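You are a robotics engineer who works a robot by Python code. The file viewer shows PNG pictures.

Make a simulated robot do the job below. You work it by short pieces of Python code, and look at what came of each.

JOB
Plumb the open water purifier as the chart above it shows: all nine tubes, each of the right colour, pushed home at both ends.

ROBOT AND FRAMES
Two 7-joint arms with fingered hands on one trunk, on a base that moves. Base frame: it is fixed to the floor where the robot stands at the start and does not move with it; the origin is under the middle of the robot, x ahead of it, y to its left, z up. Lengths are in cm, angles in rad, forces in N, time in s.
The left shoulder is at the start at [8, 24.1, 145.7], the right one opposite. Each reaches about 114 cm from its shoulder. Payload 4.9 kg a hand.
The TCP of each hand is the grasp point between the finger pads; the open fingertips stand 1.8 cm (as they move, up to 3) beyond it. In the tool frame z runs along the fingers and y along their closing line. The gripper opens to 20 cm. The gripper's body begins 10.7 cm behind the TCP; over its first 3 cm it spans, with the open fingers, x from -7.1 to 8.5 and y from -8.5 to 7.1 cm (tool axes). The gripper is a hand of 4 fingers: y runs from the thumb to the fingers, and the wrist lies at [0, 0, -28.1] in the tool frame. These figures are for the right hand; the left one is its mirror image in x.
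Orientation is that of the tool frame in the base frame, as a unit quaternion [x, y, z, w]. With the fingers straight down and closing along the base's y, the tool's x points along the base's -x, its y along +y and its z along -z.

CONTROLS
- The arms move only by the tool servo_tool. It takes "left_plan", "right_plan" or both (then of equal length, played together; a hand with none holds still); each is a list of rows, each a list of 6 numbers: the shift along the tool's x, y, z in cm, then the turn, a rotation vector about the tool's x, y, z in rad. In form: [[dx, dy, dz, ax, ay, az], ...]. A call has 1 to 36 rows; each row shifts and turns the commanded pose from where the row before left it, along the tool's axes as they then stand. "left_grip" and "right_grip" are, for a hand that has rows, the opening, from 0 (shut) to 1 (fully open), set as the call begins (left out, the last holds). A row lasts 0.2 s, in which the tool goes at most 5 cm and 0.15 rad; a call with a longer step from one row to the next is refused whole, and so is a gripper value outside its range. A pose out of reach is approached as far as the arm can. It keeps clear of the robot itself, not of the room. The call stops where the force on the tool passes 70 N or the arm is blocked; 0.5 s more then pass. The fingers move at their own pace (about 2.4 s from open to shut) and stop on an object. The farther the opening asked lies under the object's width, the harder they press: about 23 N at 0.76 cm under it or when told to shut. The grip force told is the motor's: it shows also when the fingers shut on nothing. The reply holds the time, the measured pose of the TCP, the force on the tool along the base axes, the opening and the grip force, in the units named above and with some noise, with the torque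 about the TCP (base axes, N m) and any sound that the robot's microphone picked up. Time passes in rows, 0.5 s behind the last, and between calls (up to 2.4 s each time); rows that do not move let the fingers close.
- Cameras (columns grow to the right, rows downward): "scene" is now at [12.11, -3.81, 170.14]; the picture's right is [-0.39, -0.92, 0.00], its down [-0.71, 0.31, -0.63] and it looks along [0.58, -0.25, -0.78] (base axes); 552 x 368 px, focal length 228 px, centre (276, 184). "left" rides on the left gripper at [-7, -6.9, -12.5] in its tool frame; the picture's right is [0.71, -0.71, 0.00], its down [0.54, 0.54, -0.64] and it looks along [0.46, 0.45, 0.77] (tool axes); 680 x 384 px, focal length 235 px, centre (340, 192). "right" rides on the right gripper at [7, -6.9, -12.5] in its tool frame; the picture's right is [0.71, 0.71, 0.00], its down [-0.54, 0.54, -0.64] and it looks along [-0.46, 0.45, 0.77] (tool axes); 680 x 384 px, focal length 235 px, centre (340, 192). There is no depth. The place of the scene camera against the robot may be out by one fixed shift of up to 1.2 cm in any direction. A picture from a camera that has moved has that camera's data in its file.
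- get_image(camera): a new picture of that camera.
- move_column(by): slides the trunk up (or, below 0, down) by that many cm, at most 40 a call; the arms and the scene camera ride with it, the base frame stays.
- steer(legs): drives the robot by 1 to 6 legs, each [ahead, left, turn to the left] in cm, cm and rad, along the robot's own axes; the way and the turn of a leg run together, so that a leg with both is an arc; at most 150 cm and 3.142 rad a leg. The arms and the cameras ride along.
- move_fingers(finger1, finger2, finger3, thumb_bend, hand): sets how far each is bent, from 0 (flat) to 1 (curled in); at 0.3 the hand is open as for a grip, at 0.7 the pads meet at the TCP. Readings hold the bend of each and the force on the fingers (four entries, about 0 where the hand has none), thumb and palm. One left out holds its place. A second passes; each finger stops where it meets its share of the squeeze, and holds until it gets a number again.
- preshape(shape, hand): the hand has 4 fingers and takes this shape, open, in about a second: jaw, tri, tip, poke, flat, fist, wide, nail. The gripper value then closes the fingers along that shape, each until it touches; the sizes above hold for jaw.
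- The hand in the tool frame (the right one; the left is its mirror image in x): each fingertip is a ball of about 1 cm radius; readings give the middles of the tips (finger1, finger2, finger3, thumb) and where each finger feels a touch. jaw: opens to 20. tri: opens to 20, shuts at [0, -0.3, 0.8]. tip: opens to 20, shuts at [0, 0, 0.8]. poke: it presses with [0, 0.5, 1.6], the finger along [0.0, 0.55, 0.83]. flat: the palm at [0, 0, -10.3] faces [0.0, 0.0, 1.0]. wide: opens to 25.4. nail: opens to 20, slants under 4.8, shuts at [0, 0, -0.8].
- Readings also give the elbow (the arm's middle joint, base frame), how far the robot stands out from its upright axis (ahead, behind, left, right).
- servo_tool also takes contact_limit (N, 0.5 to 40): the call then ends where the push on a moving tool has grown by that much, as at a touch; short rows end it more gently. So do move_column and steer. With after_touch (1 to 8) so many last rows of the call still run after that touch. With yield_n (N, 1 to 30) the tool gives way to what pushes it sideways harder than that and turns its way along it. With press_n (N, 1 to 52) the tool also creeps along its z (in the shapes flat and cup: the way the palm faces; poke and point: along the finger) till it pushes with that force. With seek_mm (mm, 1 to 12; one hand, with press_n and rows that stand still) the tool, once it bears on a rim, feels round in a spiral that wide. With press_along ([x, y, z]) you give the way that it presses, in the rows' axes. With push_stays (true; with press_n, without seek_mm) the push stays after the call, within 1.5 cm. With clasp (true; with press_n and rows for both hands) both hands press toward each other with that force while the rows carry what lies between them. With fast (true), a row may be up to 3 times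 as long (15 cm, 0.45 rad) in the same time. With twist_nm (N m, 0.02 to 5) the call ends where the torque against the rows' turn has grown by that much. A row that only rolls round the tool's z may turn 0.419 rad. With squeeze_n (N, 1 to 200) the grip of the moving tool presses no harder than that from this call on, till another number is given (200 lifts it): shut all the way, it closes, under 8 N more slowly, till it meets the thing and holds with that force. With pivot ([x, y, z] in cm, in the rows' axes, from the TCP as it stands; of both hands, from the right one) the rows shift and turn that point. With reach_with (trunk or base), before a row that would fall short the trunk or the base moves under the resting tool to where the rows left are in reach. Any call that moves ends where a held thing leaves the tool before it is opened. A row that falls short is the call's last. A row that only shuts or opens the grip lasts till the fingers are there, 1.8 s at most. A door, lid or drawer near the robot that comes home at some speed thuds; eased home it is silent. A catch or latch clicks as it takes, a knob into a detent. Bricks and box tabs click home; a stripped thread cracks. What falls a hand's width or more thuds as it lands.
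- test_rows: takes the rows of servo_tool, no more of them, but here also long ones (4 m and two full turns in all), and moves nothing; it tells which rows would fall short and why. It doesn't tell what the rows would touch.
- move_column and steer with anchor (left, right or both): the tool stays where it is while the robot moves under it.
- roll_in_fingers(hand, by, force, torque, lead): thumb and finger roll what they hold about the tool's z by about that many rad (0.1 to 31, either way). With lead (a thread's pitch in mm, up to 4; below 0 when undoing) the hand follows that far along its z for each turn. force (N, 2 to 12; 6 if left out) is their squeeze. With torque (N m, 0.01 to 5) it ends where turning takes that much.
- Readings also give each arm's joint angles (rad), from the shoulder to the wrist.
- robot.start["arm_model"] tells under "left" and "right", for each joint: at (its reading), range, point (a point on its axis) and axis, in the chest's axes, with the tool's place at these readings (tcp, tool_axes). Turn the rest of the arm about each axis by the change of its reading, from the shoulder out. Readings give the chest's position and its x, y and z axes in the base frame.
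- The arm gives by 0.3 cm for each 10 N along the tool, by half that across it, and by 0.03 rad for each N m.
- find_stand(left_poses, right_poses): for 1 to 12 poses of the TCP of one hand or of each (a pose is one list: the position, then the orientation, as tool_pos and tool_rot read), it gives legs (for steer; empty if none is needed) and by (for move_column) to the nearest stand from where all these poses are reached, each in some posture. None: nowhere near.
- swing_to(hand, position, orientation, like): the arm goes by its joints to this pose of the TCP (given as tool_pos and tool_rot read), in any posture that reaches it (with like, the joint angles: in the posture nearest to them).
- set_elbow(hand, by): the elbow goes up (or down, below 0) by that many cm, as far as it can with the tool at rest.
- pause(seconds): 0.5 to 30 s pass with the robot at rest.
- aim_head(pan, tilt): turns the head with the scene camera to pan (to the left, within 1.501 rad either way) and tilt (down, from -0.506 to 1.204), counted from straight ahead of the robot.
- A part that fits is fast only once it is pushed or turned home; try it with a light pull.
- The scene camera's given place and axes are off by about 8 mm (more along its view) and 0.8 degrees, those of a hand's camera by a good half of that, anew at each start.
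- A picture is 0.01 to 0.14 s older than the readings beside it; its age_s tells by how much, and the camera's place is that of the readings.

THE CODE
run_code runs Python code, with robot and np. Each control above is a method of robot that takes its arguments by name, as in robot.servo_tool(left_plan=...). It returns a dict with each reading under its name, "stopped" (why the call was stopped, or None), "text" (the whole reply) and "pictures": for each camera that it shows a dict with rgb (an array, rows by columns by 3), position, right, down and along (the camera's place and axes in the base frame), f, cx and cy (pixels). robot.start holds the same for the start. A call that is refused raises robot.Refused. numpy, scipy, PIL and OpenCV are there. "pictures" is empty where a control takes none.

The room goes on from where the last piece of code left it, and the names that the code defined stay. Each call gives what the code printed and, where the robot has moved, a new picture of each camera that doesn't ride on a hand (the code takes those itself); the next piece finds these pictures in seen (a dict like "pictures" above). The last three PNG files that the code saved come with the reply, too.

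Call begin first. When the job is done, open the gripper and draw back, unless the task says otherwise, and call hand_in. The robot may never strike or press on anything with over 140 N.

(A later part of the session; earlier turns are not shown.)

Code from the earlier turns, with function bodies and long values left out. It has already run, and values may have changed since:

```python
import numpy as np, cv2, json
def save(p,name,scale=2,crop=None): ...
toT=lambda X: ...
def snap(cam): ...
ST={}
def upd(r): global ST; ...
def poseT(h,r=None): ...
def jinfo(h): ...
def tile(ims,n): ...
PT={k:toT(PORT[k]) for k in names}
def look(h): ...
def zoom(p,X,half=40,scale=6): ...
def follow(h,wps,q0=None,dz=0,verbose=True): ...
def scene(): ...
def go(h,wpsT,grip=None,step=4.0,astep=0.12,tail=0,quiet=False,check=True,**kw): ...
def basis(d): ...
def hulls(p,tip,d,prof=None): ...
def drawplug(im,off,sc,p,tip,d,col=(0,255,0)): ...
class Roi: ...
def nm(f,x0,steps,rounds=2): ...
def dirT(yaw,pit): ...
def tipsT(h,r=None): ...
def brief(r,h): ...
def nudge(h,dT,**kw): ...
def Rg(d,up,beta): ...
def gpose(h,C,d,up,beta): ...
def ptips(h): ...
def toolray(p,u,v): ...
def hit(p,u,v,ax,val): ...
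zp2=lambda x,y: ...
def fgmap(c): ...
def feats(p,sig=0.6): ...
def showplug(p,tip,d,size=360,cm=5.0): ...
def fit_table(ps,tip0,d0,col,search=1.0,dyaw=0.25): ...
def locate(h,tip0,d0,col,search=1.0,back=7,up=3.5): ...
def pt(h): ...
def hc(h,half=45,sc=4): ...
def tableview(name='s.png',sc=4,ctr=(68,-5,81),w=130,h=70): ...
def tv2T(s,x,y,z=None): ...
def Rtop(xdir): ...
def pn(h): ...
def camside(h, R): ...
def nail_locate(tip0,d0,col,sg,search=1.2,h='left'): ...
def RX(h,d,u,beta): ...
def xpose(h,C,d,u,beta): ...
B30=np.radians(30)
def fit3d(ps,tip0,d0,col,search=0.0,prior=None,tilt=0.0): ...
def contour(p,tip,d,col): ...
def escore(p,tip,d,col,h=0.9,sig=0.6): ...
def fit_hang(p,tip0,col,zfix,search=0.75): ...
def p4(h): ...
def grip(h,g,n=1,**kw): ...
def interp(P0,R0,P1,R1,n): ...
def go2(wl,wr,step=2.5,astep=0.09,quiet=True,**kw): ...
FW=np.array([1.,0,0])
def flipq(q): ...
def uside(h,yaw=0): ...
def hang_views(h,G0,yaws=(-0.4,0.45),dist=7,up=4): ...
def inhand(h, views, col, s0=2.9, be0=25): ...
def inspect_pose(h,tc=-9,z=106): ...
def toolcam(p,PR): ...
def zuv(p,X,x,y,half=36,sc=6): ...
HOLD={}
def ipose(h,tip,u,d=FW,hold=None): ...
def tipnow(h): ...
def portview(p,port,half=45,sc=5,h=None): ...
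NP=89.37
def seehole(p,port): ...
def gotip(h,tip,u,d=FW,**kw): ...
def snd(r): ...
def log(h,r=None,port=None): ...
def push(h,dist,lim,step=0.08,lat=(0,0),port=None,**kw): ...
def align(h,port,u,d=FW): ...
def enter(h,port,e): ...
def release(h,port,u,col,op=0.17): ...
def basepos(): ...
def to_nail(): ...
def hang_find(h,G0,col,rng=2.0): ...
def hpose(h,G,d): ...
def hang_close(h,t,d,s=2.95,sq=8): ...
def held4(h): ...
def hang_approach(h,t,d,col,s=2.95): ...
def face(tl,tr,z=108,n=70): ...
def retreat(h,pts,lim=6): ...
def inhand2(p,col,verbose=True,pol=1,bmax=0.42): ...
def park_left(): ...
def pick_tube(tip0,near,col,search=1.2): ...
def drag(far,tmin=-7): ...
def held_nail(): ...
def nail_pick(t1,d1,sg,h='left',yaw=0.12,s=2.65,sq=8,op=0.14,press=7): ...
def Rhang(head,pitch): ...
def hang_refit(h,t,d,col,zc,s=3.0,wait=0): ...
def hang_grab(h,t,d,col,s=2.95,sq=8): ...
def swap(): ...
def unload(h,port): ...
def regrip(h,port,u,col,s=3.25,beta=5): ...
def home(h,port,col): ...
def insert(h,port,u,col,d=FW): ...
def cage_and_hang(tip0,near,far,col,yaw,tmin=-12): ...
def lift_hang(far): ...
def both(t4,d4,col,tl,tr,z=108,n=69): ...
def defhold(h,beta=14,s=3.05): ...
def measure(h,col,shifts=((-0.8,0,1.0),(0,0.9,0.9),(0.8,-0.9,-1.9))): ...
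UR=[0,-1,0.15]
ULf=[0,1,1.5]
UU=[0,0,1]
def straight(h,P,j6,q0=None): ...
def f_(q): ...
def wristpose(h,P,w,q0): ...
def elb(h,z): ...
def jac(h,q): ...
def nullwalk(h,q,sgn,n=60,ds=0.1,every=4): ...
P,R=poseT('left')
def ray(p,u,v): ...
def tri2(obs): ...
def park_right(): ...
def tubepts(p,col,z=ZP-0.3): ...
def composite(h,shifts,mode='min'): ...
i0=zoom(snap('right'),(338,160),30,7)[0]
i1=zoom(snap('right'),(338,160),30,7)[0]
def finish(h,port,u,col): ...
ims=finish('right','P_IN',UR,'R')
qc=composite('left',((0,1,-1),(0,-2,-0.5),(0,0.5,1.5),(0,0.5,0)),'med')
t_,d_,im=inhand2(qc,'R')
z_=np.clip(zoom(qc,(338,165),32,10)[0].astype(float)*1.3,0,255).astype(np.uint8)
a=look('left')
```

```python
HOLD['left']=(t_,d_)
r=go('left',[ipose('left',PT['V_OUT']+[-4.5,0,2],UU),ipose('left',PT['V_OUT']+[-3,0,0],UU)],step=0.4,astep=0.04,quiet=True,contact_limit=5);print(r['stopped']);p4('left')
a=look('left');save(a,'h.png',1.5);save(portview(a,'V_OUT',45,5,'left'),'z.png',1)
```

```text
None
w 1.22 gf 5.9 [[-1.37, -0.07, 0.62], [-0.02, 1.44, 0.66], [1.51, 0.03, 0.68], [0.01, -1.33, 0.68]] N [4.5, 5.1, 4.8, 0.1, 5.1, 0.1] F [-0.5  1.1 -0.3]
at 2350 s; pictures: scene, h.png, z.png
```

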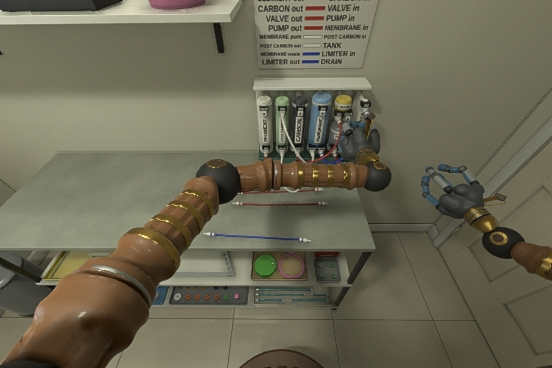

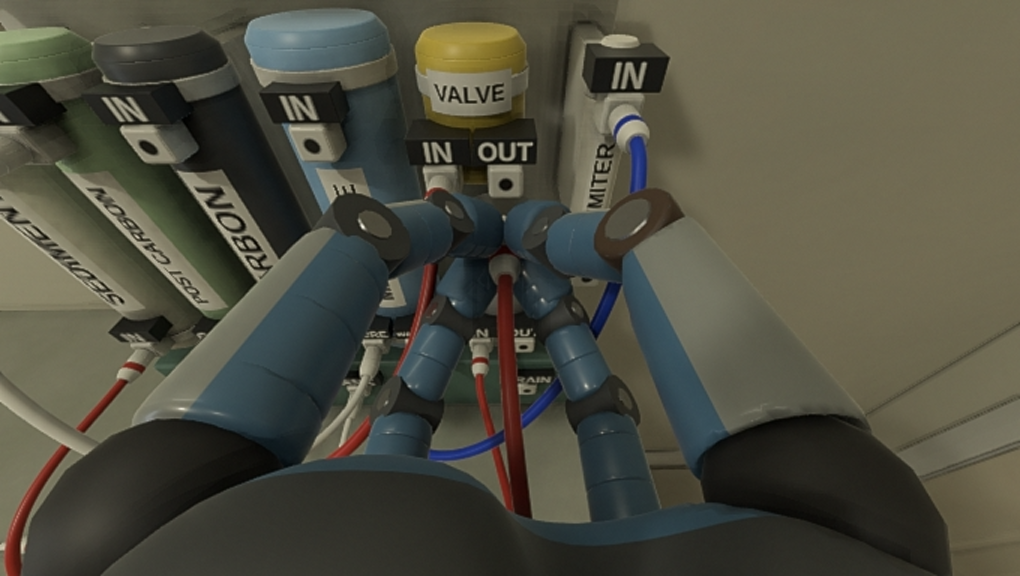

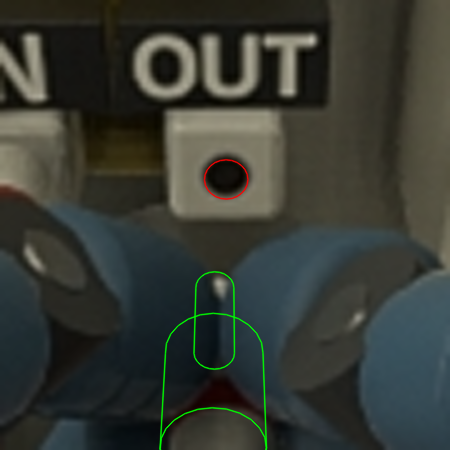

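```python
ims=insert('left','V_OUT',UU,'R')
save(tile([cv2.resize(i,(400,400)) for i in ims],len(ims)),'z.png',1)
save(look('left'),'h.png',1.5)
```

```text
V_OUT hole off [ 0.   -0.1   0.06] 98 0.38 hole-tip [1.51 0.02 0.06] F [-0.8 -0.1  0. ]
depth 0.71 lat [0.02 0.04] F [-1.   1.5  0.3] N [6.9, 7.0, 6.3, 0.1, 6.7, 0.1] tipsz [0.62 0.66 0.68 0.68] ['stopped in row 17 (left hand): the force on the tool changed by as muc']
depth 0.75 lat [0.04 0.06] F [-4.2  1.4  1.4] N [13.3, 13.8, 12.7, 0.1, 13.9, 0.0] tipsz [0.68 0.68 0.64 0.67] []
depth 1.04 lat [-0.05  0.11] F [-4.   0.1  1. ] N [13.7, 13.7, 12.8, 0.1, 14.3, 0.0] tipsz [0.68 0.68 0.64 0.67] []
depth 1.06 lat [-0.07  0.07] F [-7.2  0.4  0.6] N [14.2, 14.2, 12.9, 0.0, 14.4, 0.0] tipsz [0.68 0.68 0.64 0.67] []
depth 1.21 lat [-0.18  0.13] F [-9.5  1.3  0.1] N [14.8, 15.1, 13.1, 0.0, 14.6, 0.0] tipsz [0.68 0.68 0.64 0.67] []
depth 1.18 lat [-0.07  0.28] F [-11.6   0.7  -0.5] N [14.7, 15.4, 13.7, 0.0, 14.9, 0.0] tipsz [0.68 0.68 0.64 0.67] []
depth 1.71 lat [-0.01  0.11] F [-9.7  0.9 -0.6] N [14.7, 15.5, 13.8, 0.1, 14.8, 0.0] tipsz [0.68 0.68 0.64 0.67] ['heard: snap']
depth 1.58 lat [-0.1   0.15] F [-11.8   2.4   0.4] N [15.5, 15.7, 13.5, 0.1, 14.7, 0.0] tipsz [0.68 0.68 0.64 0.67] []
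depth 1.61 lat [-0.09  0.03] F [ 4.4 -3.2  0.1] N [12.2, 12.0, 13.4, 0.1, 14.2, 0.0] tipsz [0.68 0.68 0.64 0.67] []
PULL 4.4 ok True
seen depth [ 1.82  0.   -0.  ] 0.36
at 2372 s; pictures: scene, z.png, h.png
```

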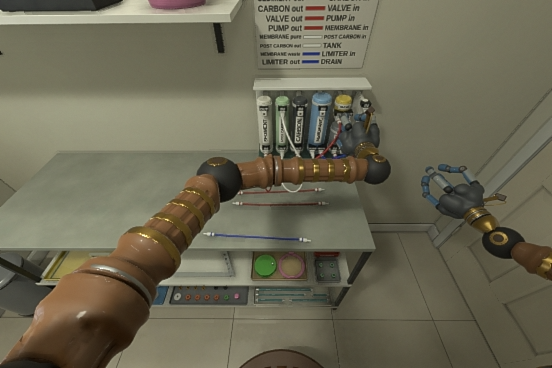

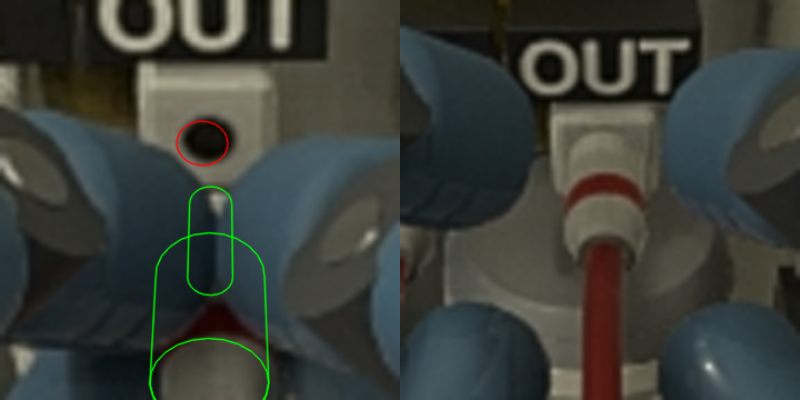

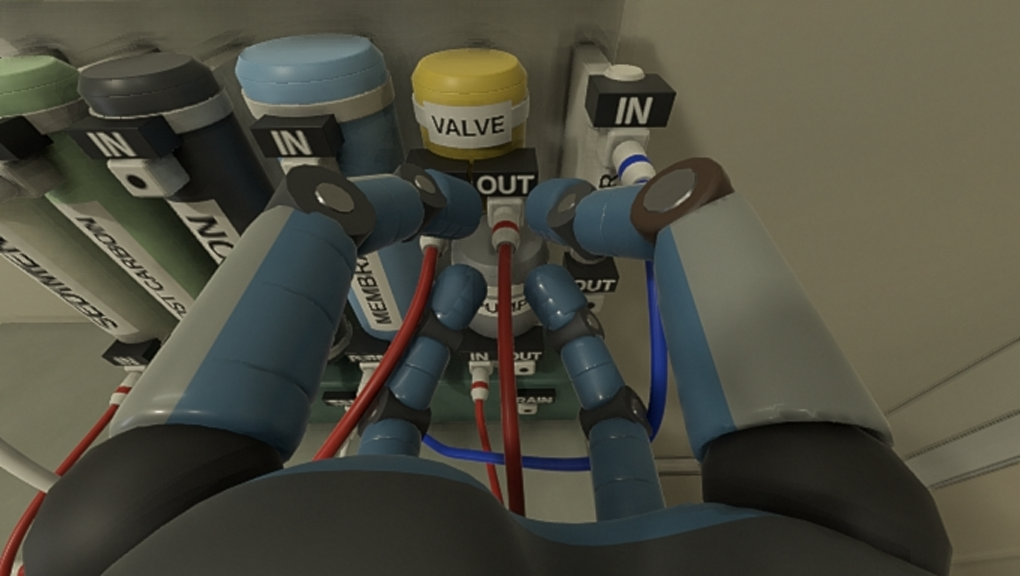

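```python
retreat('left',[(-5,0,0.5),(-11,0,3)],lim=5)
save(look('left'),'h.png',1.2)
P,R=poseT('left');go('left',[(P+[-4,3,8],R),(P+[-10,45,8],R)],step=2.5,quiet=True)
park_left();park_right();jinfo('left')
TV=tableview(ctr=(68,-14,90),w=120,h=90)
```

```text
left t 2382.6 posT [ 64.47  -8.98 122.18] F [ 0.1  0.1 -0.3] ff [0.0, 0.0, 0.0, 0.0, 0.0, 0.1] 
   > left hand out of reach, approached as far as the arm can: row 19 (row 19: joint 4 at its end (1 is at the shoulder); short by 1.6 cm and 0.0 rad)
left [0.869, 1.361, -1.667, 2.569, -0.105, -1.693, -2.468] elbow [ 37.3  32.7 121.2] chest [ -1.5 -22.2 130.6]
Traceback (most recent call last):
  File "code193", line 3, in <module>
    P,R=poseT('left');go('left',[(P+[-4,3,8],R),(P+[-10,45,8],R)],step=2.5,quiet=True)
                      ~~^^^^^^^^^^^^^^^^^^^^^^^^^^^^^^^^^^^^^^^^^^^^^^^^^^^^^^^^^^^^^^
  File "code31", line 19, in go
    if check and (short or (r['stopped'] and not kw)): jinfo(h);raise Short(r['stopped'] or 'short')
                                                                ^^^^^^^^^^^^^^^^^^^^^^^^^^^^^^^^^^^^
Short: short
at 2383 s; pictures: scene, h.png
```

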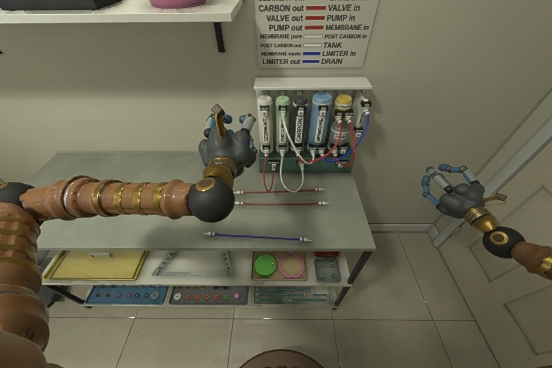

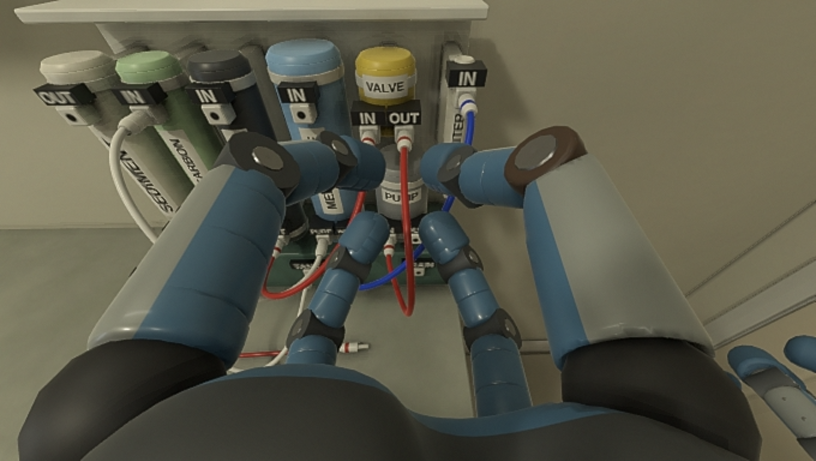

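```python
park_left();park_right();jinfo('left')
TV=tableview(ctr=(68,-14,90),w=120,h=90)
```

```text
right t 2395.1 posT [ 59.72 -56.37 110.56] F [-0.8  0.9  0.2] ff [0.1, 0.0, 0.0, 0.0, 0.0, 0.0] 
[1.564, 1.087, -1.311, 2.244, 1.452, -1.251, -2.211] [ 10.798 -86.379 111.35 ]
left [1.23, 1.553, -1.492, 1.805, 1.571, -1.648, -0.998] elbow [ 24.6  43.  131.1] chest [ -1.5 -22.  131.4]
at 2395 s; pictures: scene, s.png
```

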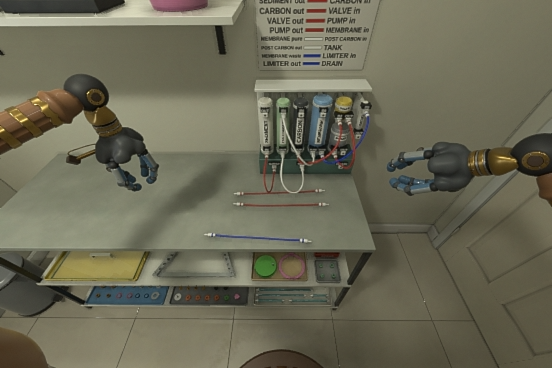

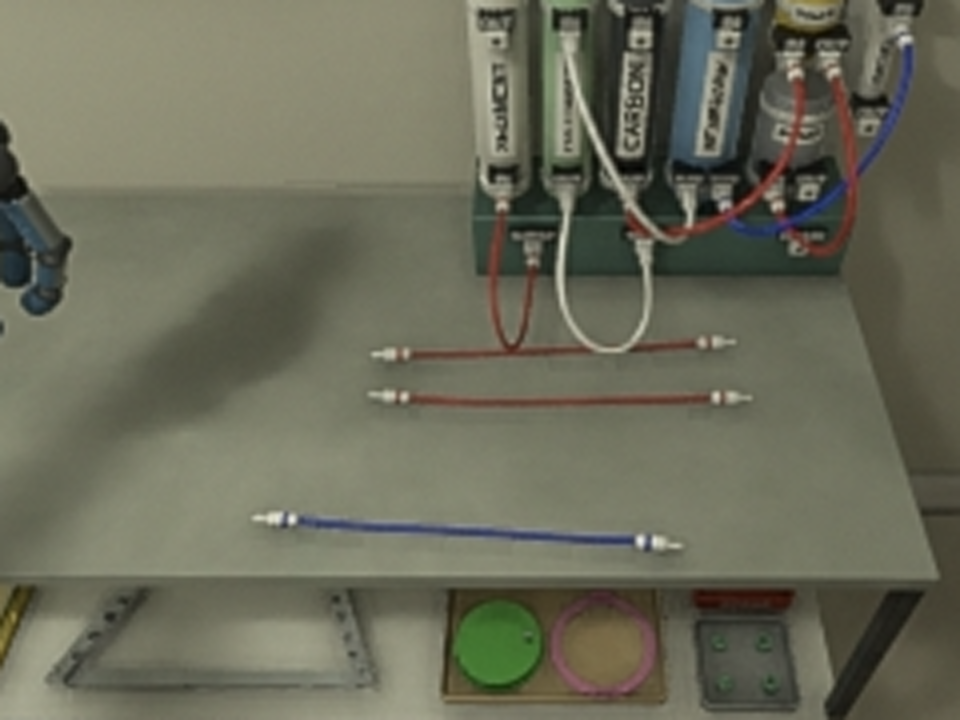

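```python
t4,d4,ims=cage_and_hang(tv2T(TV,369,395),tv2T(TV,470,400),tv2T(TV,751,397),'R',-0.25,tmin=-10)
jinfo('right');jinfo('left')
save(tile([cv2.resize(i,(360,360)) for i in ims],len(ims)),'z.png',1)
```

```text
plug [71.77 -0.93 80.62] [0.073 0.997 0.   ] score 0.74
left t 2411.6 posT [71.58 -7.08 80.25] F [ 0.1  0.5 -0.1] ff [0.0, 0.6, 0.0, 0.0, 0.0, 0.1] STOP
   > stopped in row 10 (left hand): the force on the tool changed by as much as was asked; the commanded pose now lies on the row's line, as far along as the tool got
w 2.34 gf 0.0 f2 [ 0.05  2.14 -0.75] th [-0.03 -2.09 -0.86] N [0.0, 1.7, 0.1, 0.0, 3.3, 0.0] F [0.3 0.4 4.8] z 80.23
w 0.0 gf 6.0 f2 [-0.11  1.05 -0.67] th [ 0.   -0.89 -0.72] N [3.6, 0.0, 5.2, 0.0, 0.1, 0.1] F [0.8 2.1 8.6] z 80.36
w 0.0 gf 5.9 f2 [-0.11  1.05 -0.67] th [ 0.   -0.89 -0.72] N [0.0, 0.1, 0.0, 0.1, 0.1, 0.0] F [-0.4  0.3 -1. ] z 82.98
w 0.0 gf 5.8 f2 [-0.11  1.05 -0.67] th [ 0.   -0.89 -0.72] N [0.0, 0.1, 0.0, 0.0, 0.0, 0.0] F [ 0.2 -0.8 -0.8] z 84.47
w 0.0 gf 6.6 f2 [-0.11  1.05 -0.67] th [ 0.   -0.89 -0.72] N [0.1, 0.1, 0.0, 0.1, 0.0, 0.0] F [0.7 0.8 0. ] z 122.1
hanging [ 66.26 -10.17  90.32] [-0.014  0.021 -1.   ] 0.65
right [0.433, 1.255, -1.344, 1.393, 1.684, -1.484, -1.894] elbow [ 46.9 -60.3 117.8] chest [ -1.3 -21.9 130.7]
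left [1.311, 0.826, -1.435, 2.429, 0.354, -0.799, 0.586] elbow [ 18.3  33.1 100.6] chest [ -1.3 -21.9 130.7]
at 2449 s; pictures: scene, z.png
```

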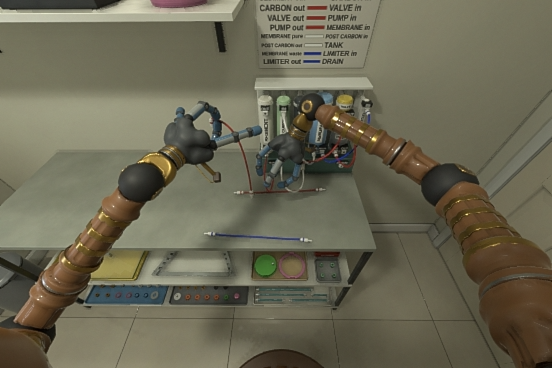

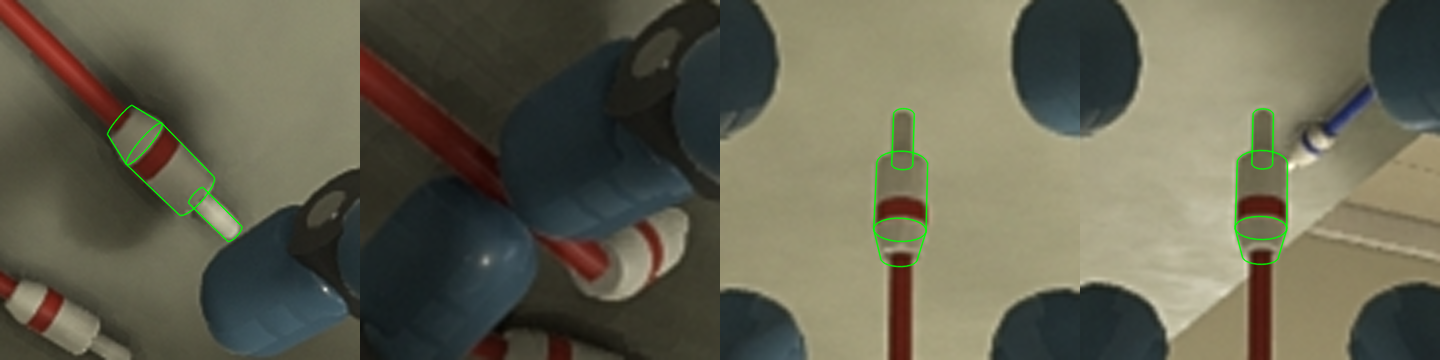

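```python
def swap_a():
    Bm=xpose('right',[67,-13,98],[0.6,0,-1],[0,-1,0],B30)
    go2([([69,7,112],Rhang(-0.3,0.3)),([67,9,98],Rhang(-0.2,0.8))],[None,Bm],step=1.8,astep=0.08);p4('right')
    r=go('left',([66,7,89],Rhang(-0.2,1.0)),step=0.5,astep=0.04,quiet=True,contact_limit=1.8)
    if r['stopped']: nudge('left',[0,0,1.0])
    p4('right')
def swap_b():
    Bh=xpose('right',[74,-13,124],FW,[0,-1,1],B30)
    grip('left',0.2);P,R=poseT('left')
    go('left',[(P+[1,6,3],R),([66,24,104],Rhang(-0.5,1.0))],step=2.0,quiet=True)
    go('right',[xpose('right',[68,-9,108],[1,0,-0.6],[0,-1,0.4],B30),xpose('right',[72,-8,122],FW,[0,-1,1],B30),Bh],step=1.4,astep=0.07,quiet=True)
    upd(robot.preshape(shape='jaw',hand='left'));grip('left',0.3,squeeze_n=8);p4('right')
ok,imsA=hang_grab('right',t4,d4,'R',s=3.1);jinfo('right')
assert ok and ST['right_joint angles'][5]<-0.5
swap_a()
save(scene(),'s.png',4,crop=(170,100,340,250));save(look('left'),'h.png',1.4)
save(tile([cv2.resize(i,(360,360)) for i in imsA],2),'z.png',1)
```

```text
refit [ 66.26 -10.21  90.28] [ 0.002  0.04  -0.999] 0.8 grip centre off [-0.04 -0.04  0.14]
w 1.08 gf 8.3 [[1.4, 0.03, 0.76], [0.07, 1.64, 0.75], [-1.51, -0.01, 0.68], [-0.05, -1.23, 0.85]] N [6.8, 6.4, 7.4, 0.0, 6.4, 0.0] F [-0.1 -0.2  0. ]
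right [0.48, 1.15, -1.431, 1.66, 1.412, -1.22, -1.262] elbow [ 44.7 -61.3 112.8] chest [ -1.4 -21.9 130.7]
w 1.06 gf 7.8 [[1.4, 0.03, 0.76], [-0.02, 1.68, 0.76], [-1.52, 0.0, 0.78], [-0.05, -1.23, 0.85]] N [6.1, 5.8, 6.5, 0.0, 6.0, 0.0] F [ 0.1  0.1 -0.9]
w 1.03 gf 8.3 [[1.4, 0.03, 0.76], [0.04, 1.64, 0.68], [-1.52, 0.0, 0.78], [-0.05, -1.23, 0.85]] N [6.7, 6.4, 6.9, 0.1, 6.3, 0.0] F [ 0.8 -0.2 -0.5]
at 2465 s; pictures: scene, s.png, h.png, z.png
```

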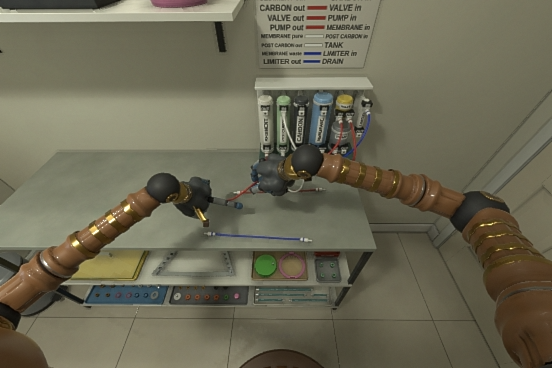

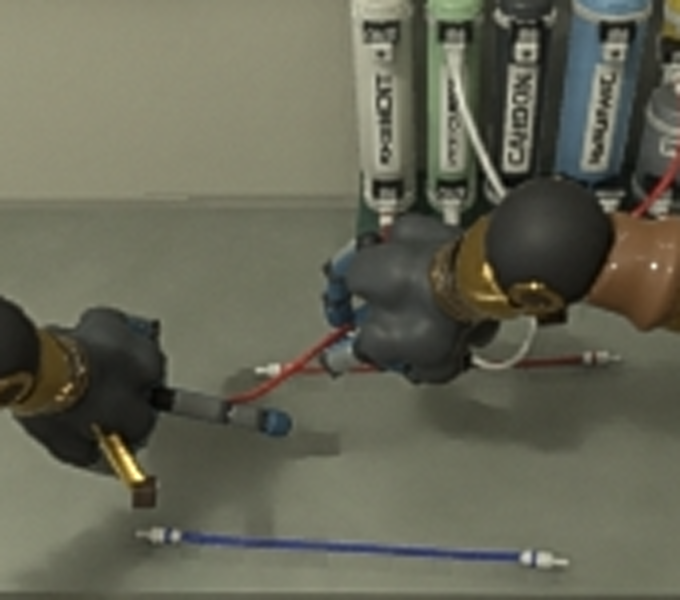

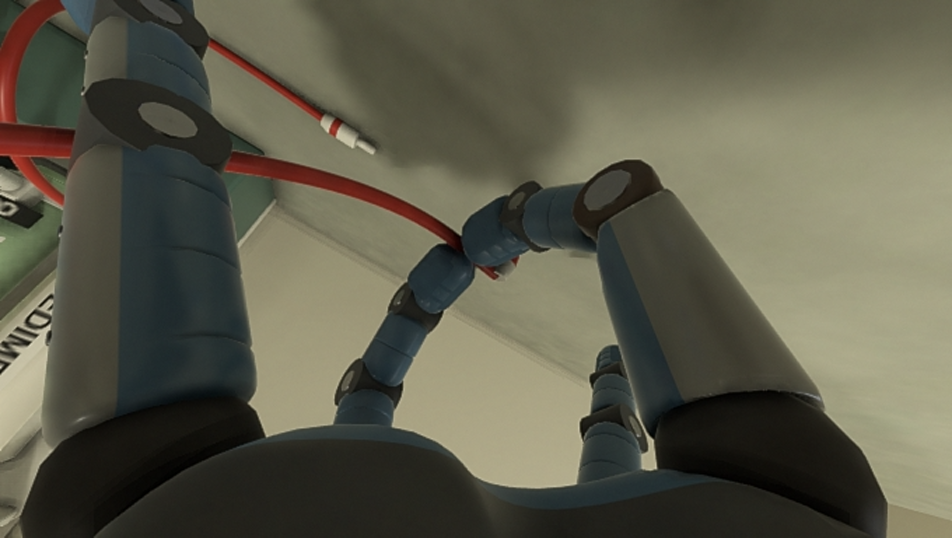

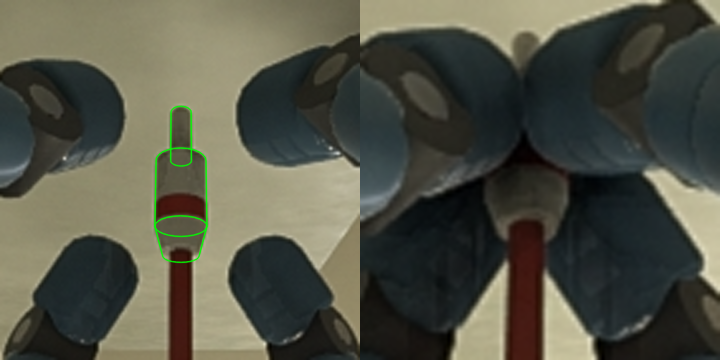

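```python
swap_b();jinfo('right');jinfo('left')
t,d,ims2,ps=hang_find('left',np.array([65,-13.2,93.8]),'R',rng=2.7)
save(tile([cv2.resize(i,(360,360)) for i in ims2],2),'z.png',1)
```

```text
w 0.95 gf 8.5 [[1.4, 0.03, 0.76], [0.05, 1.61, 0.66], [-1.34, -0.14, 0.8], [-0.02, -1.2, 0.8]] N [7.3, 7.3, 7.1, 0.0, 6.6, 0.1] F [-1.1 -0.2  0.2]
right [0.529, 1.735, -1.588, 2.159, 0.468, -1.223, -1.513] elbow [ 46.3 -64.4 138. ] chest [ -1.4 -21.8 130.8]
left [1.48, 1.286, -1.426, 1.969, 1.391, -1.234, -0.058] elbow [ 13.6  44.5 119.2] chest [ -1.4 -21.8 130.8]
hanging [ 64.46 -13.56  91.04] [-0.001 -0.016 -1.   ] 0.4
at 2491 s; pictures: scene, z.png
```

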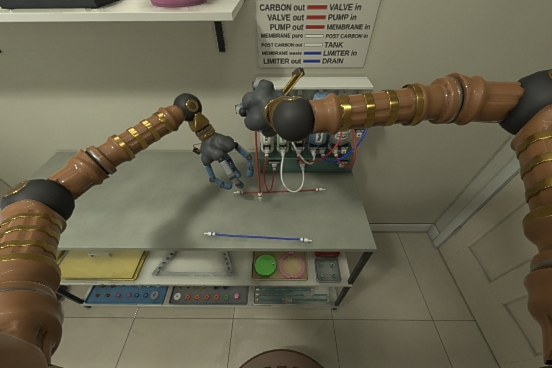

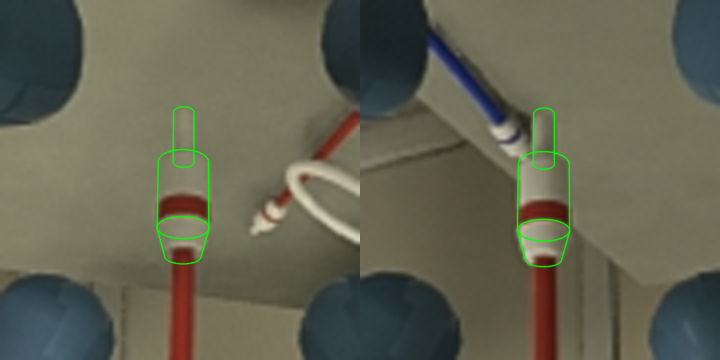

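```python
ok,ims3=hang_grab('left',t,d,'R',s=3.1);print(ok);assert ok
face(-30,-48,z=106,n=65)
defhold('left');defhold('right')
wl=[ipose('left',[69,-39,105],ULf),ipose('left',[71,-41,105],ULf)];wr=[ipose('right',[70,-57,93],UR),ipose('right',[80,-58,90.5],UR)]
print(follow('right',wr),follow('left',wl))
go2(wl,wr,step=1.3,astep=0.07)
p4('left');p4('right');jinfo('right')
qc=composite('right',((0,0,-1.5),(0,1.5,-0.5),(0,1,0.5),(0,-2.5,1.5)),'med')
t_,d_,im=inhand2(qc,'R')
z_=np.clip(zoom(qc,(338,165),32,10)[0].astype(float)*1.7,0,255).astype(np.uint8)
save(tile([cv2.resize(im,(640,640)),z_],2),'z.png',1)
a=look('right');save(a,'h.png',1.5)
```

```text
refit [ 64.56 -13.84  91.03] [ 0.025 -0.042 -0.999] 0.49 grip centre off [-0.11 -0.15  0.09]
w 1.25 gf 8.2 [[-1.51, -0.02, 0.72], [-0.06, 1.57, 0.63], [1.51, -0.01, 0.71], [0.0, -1.32, 0.62]] N [5.4, 6.3, 6.3, 0.0, 6.1, 0.1] F [-1.6  0.6  0.1]
True
w 1.14 gf 7.2 [[-1.44, 0.02, 0.79], [-0.01, 1.64, 0.81], [1.51, -0.01, 0.71], [0.0, -1.23, 0.79]] N [5.4, 6.0, 6.1, 0.0, 6.6, 0.1] F [-0.6 -0.1  0.8]
w 0.95 gf 7.5 [[1.4, 0.03, 0.76], [0.02, 1.58, 0.67], [-1.34, -0.14, 0.8], [-0.02, -1.2, 0.8]] N [7.1, 7.1, 7.1, 0.0, 6.2, 0.1] F [-0.  -0.3 -0.4]
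left [0.384, 1.114, -1.819, 2.204, -0.346, -1.772, -1.941] elbow [ 44.1  13.3 109.9] chest [ -1.6 -22.2 130.6]
right [1.091, 1.735, -2.293, 2.473, -0.454, -1.309, -1.351] elbow [ 29.3 -83.9 135.2] chest [ -1.6 -22.2 130.6]
[ 66. -57.  93.] [ 1.53  1.24 -2.29  2.03 -1.24 -0.65 -0.24] 0.01 [ 11. -87. 113.]
[ 76. -58.  91.] [ 1.41  1.09 -2.09  1.76 -1.3  -0.47 -0.17] 0.0 [ 16. -84. 108.]
[ 65. -39. 105.] [ 0.21  0.84 -1.55  2.01 -0.47 -1.61 -2.06] 0.0 [ 39.   5. 101.]
[ 67. -41. 105.] [ 0.14  0.78 -1.43  1.93 -0.51 -1.53 -2.12] 0.0 [38.  3. 99.]
(array([ 1.407,  1.087, -2.092,  1.76 , -1.302, -0.472, -0.17 ]), np.float64(0.012784398840756573)) (array([ 0.14 ,  0.777, -1.428,  1.931, -0.507, -1.532, -2.123]), np.float64(0.004656602452014334))
w 1.17 gf 7.7 [[-1.44, 0.03, 0.8], [-0.05, 1.55, 0.73], [1.51, -0.01, 0.71], [-0.01, -1.36, 0.68]] N [5.6, 6.7, 6.2, 0.0, 6.4, 0.0] F [ 0.7 -0.1  0. ]
w 0.95 gf 8.0 [[1.4, 0.03, 0.76], [0.02, 1.58, 0.67], [-1.34, -0.14, 0.8], [-0.02, -1.2, 0.8]] N [7.2, 7.4, 7.2, 0.0, 6.2, 0.0] F [-0.6  0.5 -0.6]
right [1.319, 1.236, -2.213, 1.789, -1.241, -0.661, -0.093] elbow [ 19.6 -85.4 113.6] chest [ -1.4 -22.4 130.7]
right hold s 2.96 beta [ 9.9 -0.6] off 0.09 tip [ 0.41 -0.25  3.68] score 2.77
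at 2517 s; pictures: scene, z.png, h.png
```

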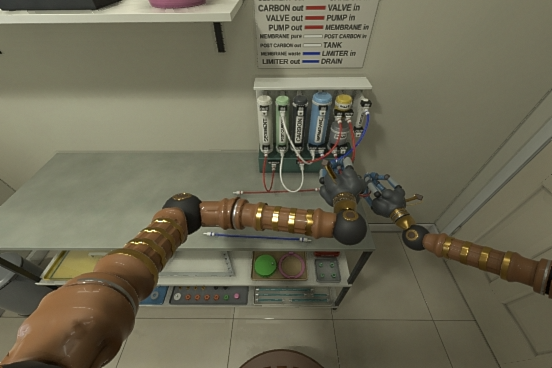

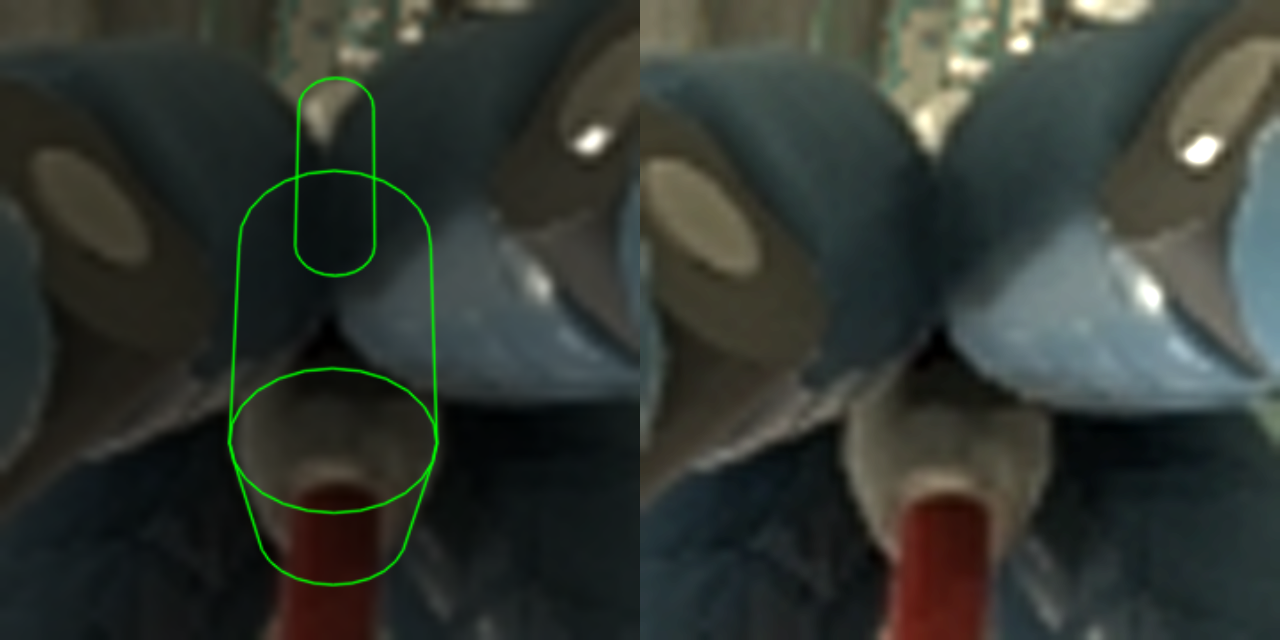

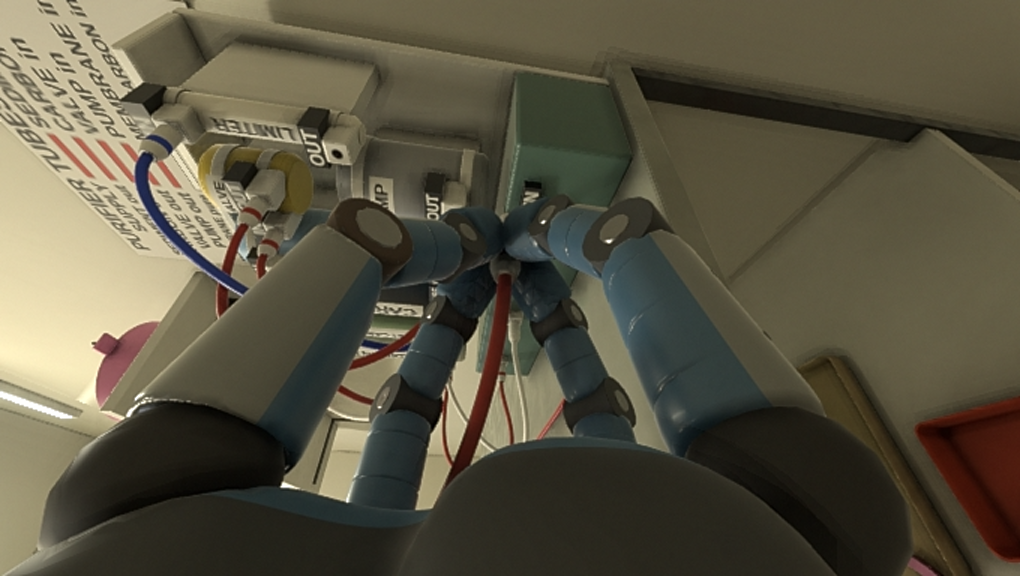

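```python
HOLD['right']=(t_,d_)
go2([ipose('left',[72,-39,106],ULf),ipose('left',[73,-37,107],ULf)],[ipose('right',[84.5,-53,91],UR),ipose('right',PT['P_OUT']-[4.2,0,0],UR)],step=0.8)
p4('right');p4('left')
a=look('right');save(a,'h.png',1.5)
qc=composite('right',((0,0,-0.8),(0,-0.7,-0.3),(0,0.7,1.1)),'min')
t_,d_,im=inhand2(qc,'R')
z_=np.clip(zoom(qc,(338,165),32,10)[0].astype(float)*1.7,0,255).astype(np.uint8)
save(tile([cv2.resize(im,(640,640)),z_],2),'z.png',1)
```

```text
w 0.95 gf 7.9 [[1.4, 0.03, 0.76], [0.02, 1.58, 0.67], [-1.34, -0.14, 0.8], [-0.02, -1.2, 0.8]] N [7.3, 7.3, 7.1, 0.1, 6.4, 0.0] F [-0.1 -0.3 -0.1]
w 1.25 gf 8.2 [[-1.37, 0.11, 0.7], [-0.05, 1.55, 0.73], [1.49, 0.15, 0.77], [-0.01, -1.36, 0.68]] N [5.6, 6.7, 6.6, 0.0, 6.5, 0.0] F [ 0.1 -0.8  0.5]
right hold s 3.0 beta [ 9.3 -0.7] off 0.09 tip [ 0.39 -0.24  3.72] score 3.74
at 2524 s; pictures: scene, h.png, z.png
```

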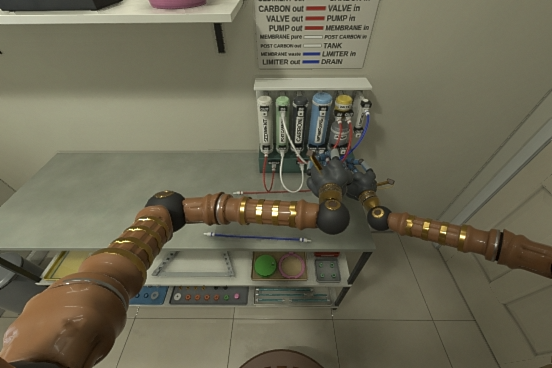

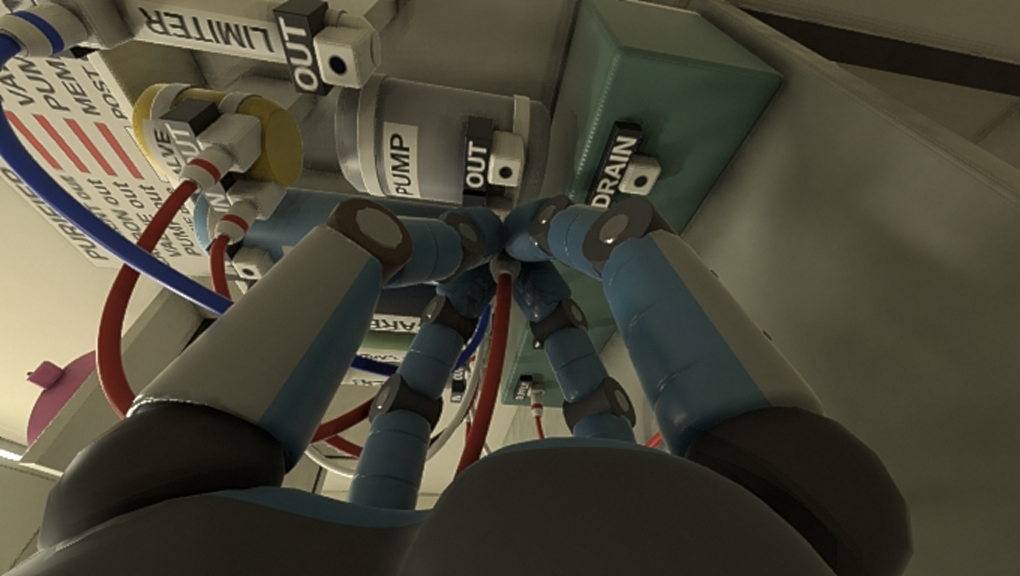

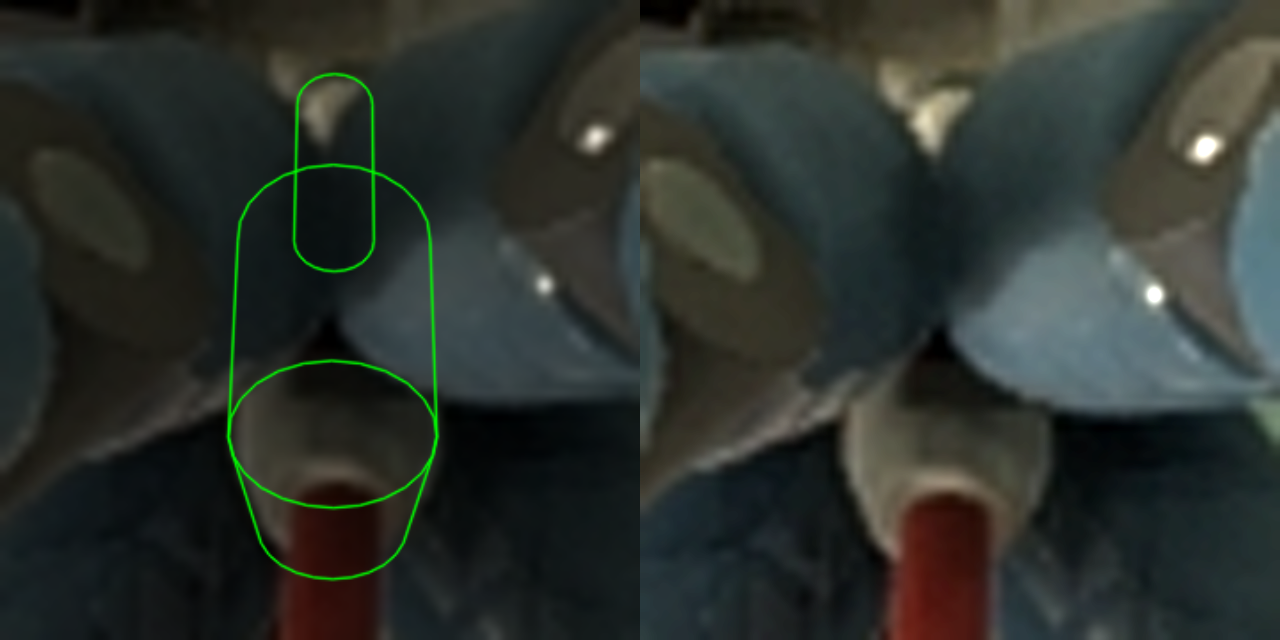

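```python
HOLD['right']=(t_,d_)
ims=insert('right','P_OUT',UR,'R')
save(tile([cv2.resize(i,(400,400)) for i in ims],len(ims)),'z.png',1)
save(look('right'),'h.png',1.5);p4('left')
```

```text
P_OUT hole off [ 0.   -0.08  0.02] 97 0.39 hole-tip [ 1.43  0.03 -0.  ] F [ 0.7  0.2 -0.2]
depth 0.32 lat [-0.05 -0.14] F [-0.2 -1.   1.1] N [7.5, 7.2, 7.4, 0.0, 7.4, 0.0] tipsz [0.76 0.74 0.8  0.8 ] ['stopped in row 16 (right hand): the force on the tool changed by as mu']
depth 0.83 lat [-0.18 -0.05] F [-3.1 -0.3  0.8] N [7.8, 7.1, 7.5, 0.0, 7.7, 0.0] tipsz [0.76 0.74 0.8  0.8 ] []
depth 0.78 lat [-0.3  -0.01] F [-4.8 -0.8  1.3] N [13.6, 14.4, 13.2, 0.1, 14.7, 0.0] tipsz [0.67 0.71 0.7  0.76] []
depth 1.03 lat [-0.16 -0.04] F [-8.   0.2  0.2] N [13.8, 15.0, 13.8, 0.0, 15.1, 0.0] tipsz [0.67 0.71 0.7  0.73] []
depth 1.23 lat [-0.19 -0.04] F [-8.4 -0.4  2.8] N [13.8, 14.9, 14.3, 0.0, 15.8, 0.1] tipsz [0.67 0.71 0.7  0.73] []
depth 1.54 lat [-0.19 -0.04] F [-9.5 -0.2  1.8] N [13.7, 15.0, 14.4, 0.0, 15.6, 0.0] tipsz [0.67 0.71 0.7  0.73] ['heard: snap']
depth 1.55 lat [-0.18 -0.04] F [-10.3  -1.4   3. ] N [13.7, 15.0, 14.6, 0.1, 15.6, 0.0] tipsz [0.67 0.71 0.7  0.73] []
depth 1.49 lat [-0.19 -0.03] F [1.7 0.6 1.5] N [12.6, 13.9, 13.4, 0.0, 14.0, 0.1] tipsz [0.67 0.71 0.7  0.78] []
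depth 1.32 lat [-0.22 -0.02] F [6.  0.8 1.7] N [11.7, 13.0, 12.6, 0.1, 13.2, 0.0] tipsz [0.67 0.71 0.7  0.78] []
PULL 6.0 ok True
seen depth [ 1.74 -0.    0.01] 0.3
w 1.27 gf 8.1 [[-1.37, -0.03, 0.68], [-0.04, 1.6, 0.69], [1.49, 0.01, 0.7], [-0.01, -1.36, 0.68]] N [5.4, 6.3, 6.2, 0.1, 6.2, 0.0] F [ 0.5 -0.2 -0.2]
at 2545 s; pictures: scene, z.png, h.png
```

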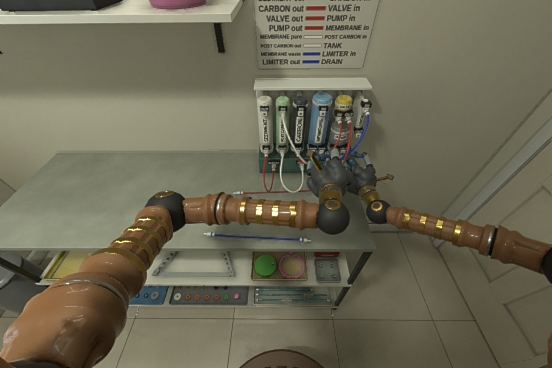

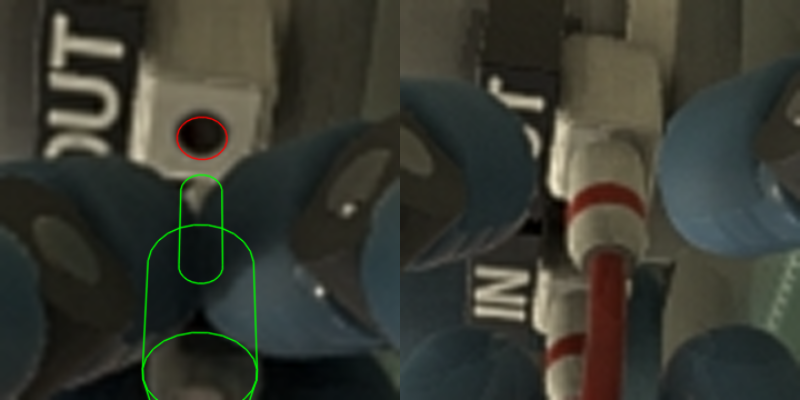

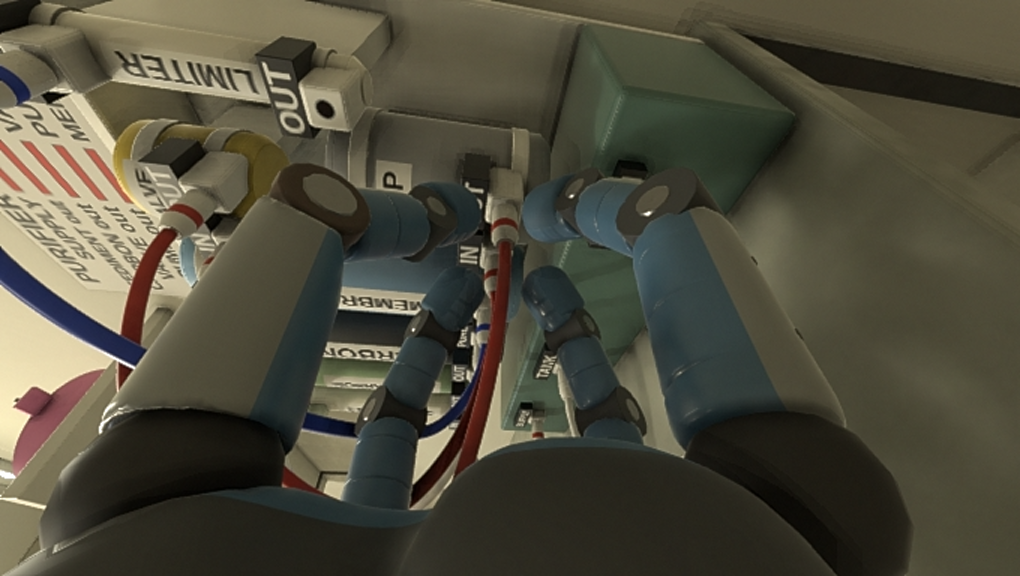

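```python
retreat('right',[(-3,-2,-1),(-7,-9,-1),(-16,-28,6)])
go('left',[ipose('left',[76,-38.5,110.5],[0,0.4,1]),ipose('left',[81,-38,113],UU),ipose('left',PT['MEM_IN']+[-5.5,0,0.5],UU)],step=0.9,astep=0.06,quiet=True)
p4('left');jinfo('left')
qc=composite('left',((0,1.5,0),(0,0.5,1.0),(0,-1,0.5),(0,-1,-1.5)),'min')
t_,d_,im=inhand2(qc,'R')
z_=np.clip(zoom(qc,(338,165),32,10)[0].astype(float)*1.3,0,255).astype(np.uint8)
save(tile([cv2.resize(im,(640,640)),z_],2),'z.png',1)
a=look('left');save(a,'h.png',1.5)
```

```text
w 1.27 gf 8.5 [[-1.32, -0.01, 0.75], [-0.04, 1.6, 0.69], [1.47, -0.02, 0.73], [-0.01, -1.36, 0.68]] N [5.4, 6.5, 5.2, 0.0, 6.4, 0.0] F [ 0.1 -0.8 -0.3]
left [0.141, 1.365, -1.621, 1.745, 0.028, -1.599, -2.332] elbow [ 49.8   4.4 121.5] chest [ -1.4 -22.3 130.9]
left hold s 3.26 beta [14.7 -1.3] off -0.07 tip [-0.63 -0.41  3.86] score 4.54
at 2561 s; pictures: scene, z.png, h.png
```

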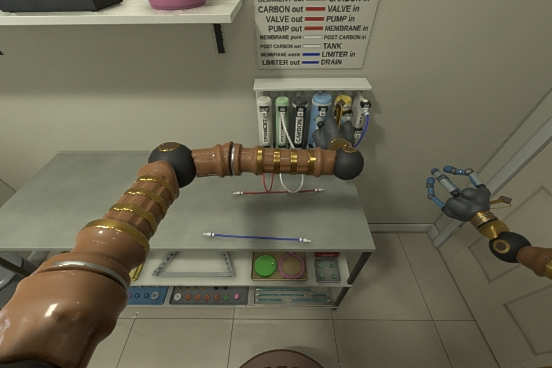

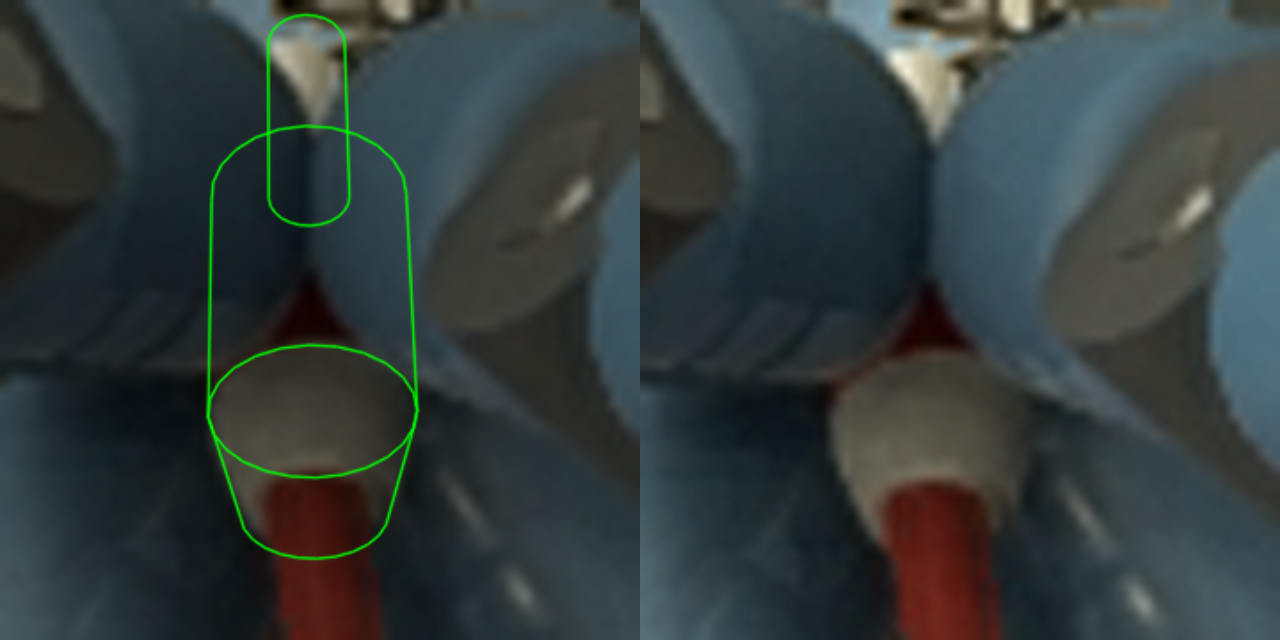

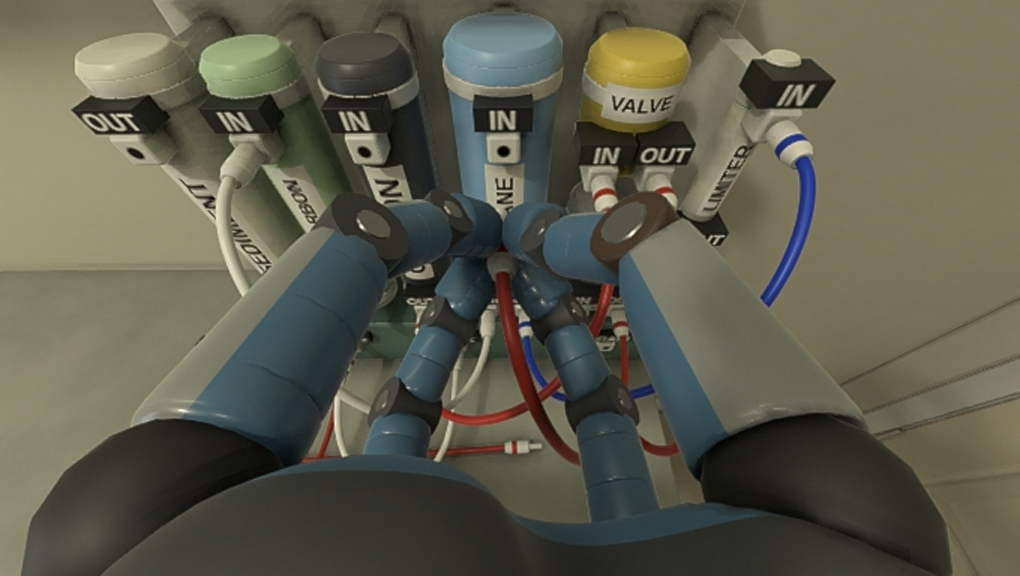

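```python
nudge('left',[0,2.3,0],step=0.8);qc=look('left');nudge('left',[0,-2.3,0],step=0.8)
t_,d_,im=inhand2(qc,'R')
z_=np.clip(zoom(qc,(338,165),32,10)[0].astype(float)*1.3,0,255).astype(np.uint8)
save(tile([cv2.resize(im,(640,640)),z_],2),'z.png',1)
```

```text
left hold s 3.19 beta [13.2 -3.2] off -0.09 tip [-0.64 -0.26  3.83] score 4.05
at 2564 s; pictures: scene, z.png
```

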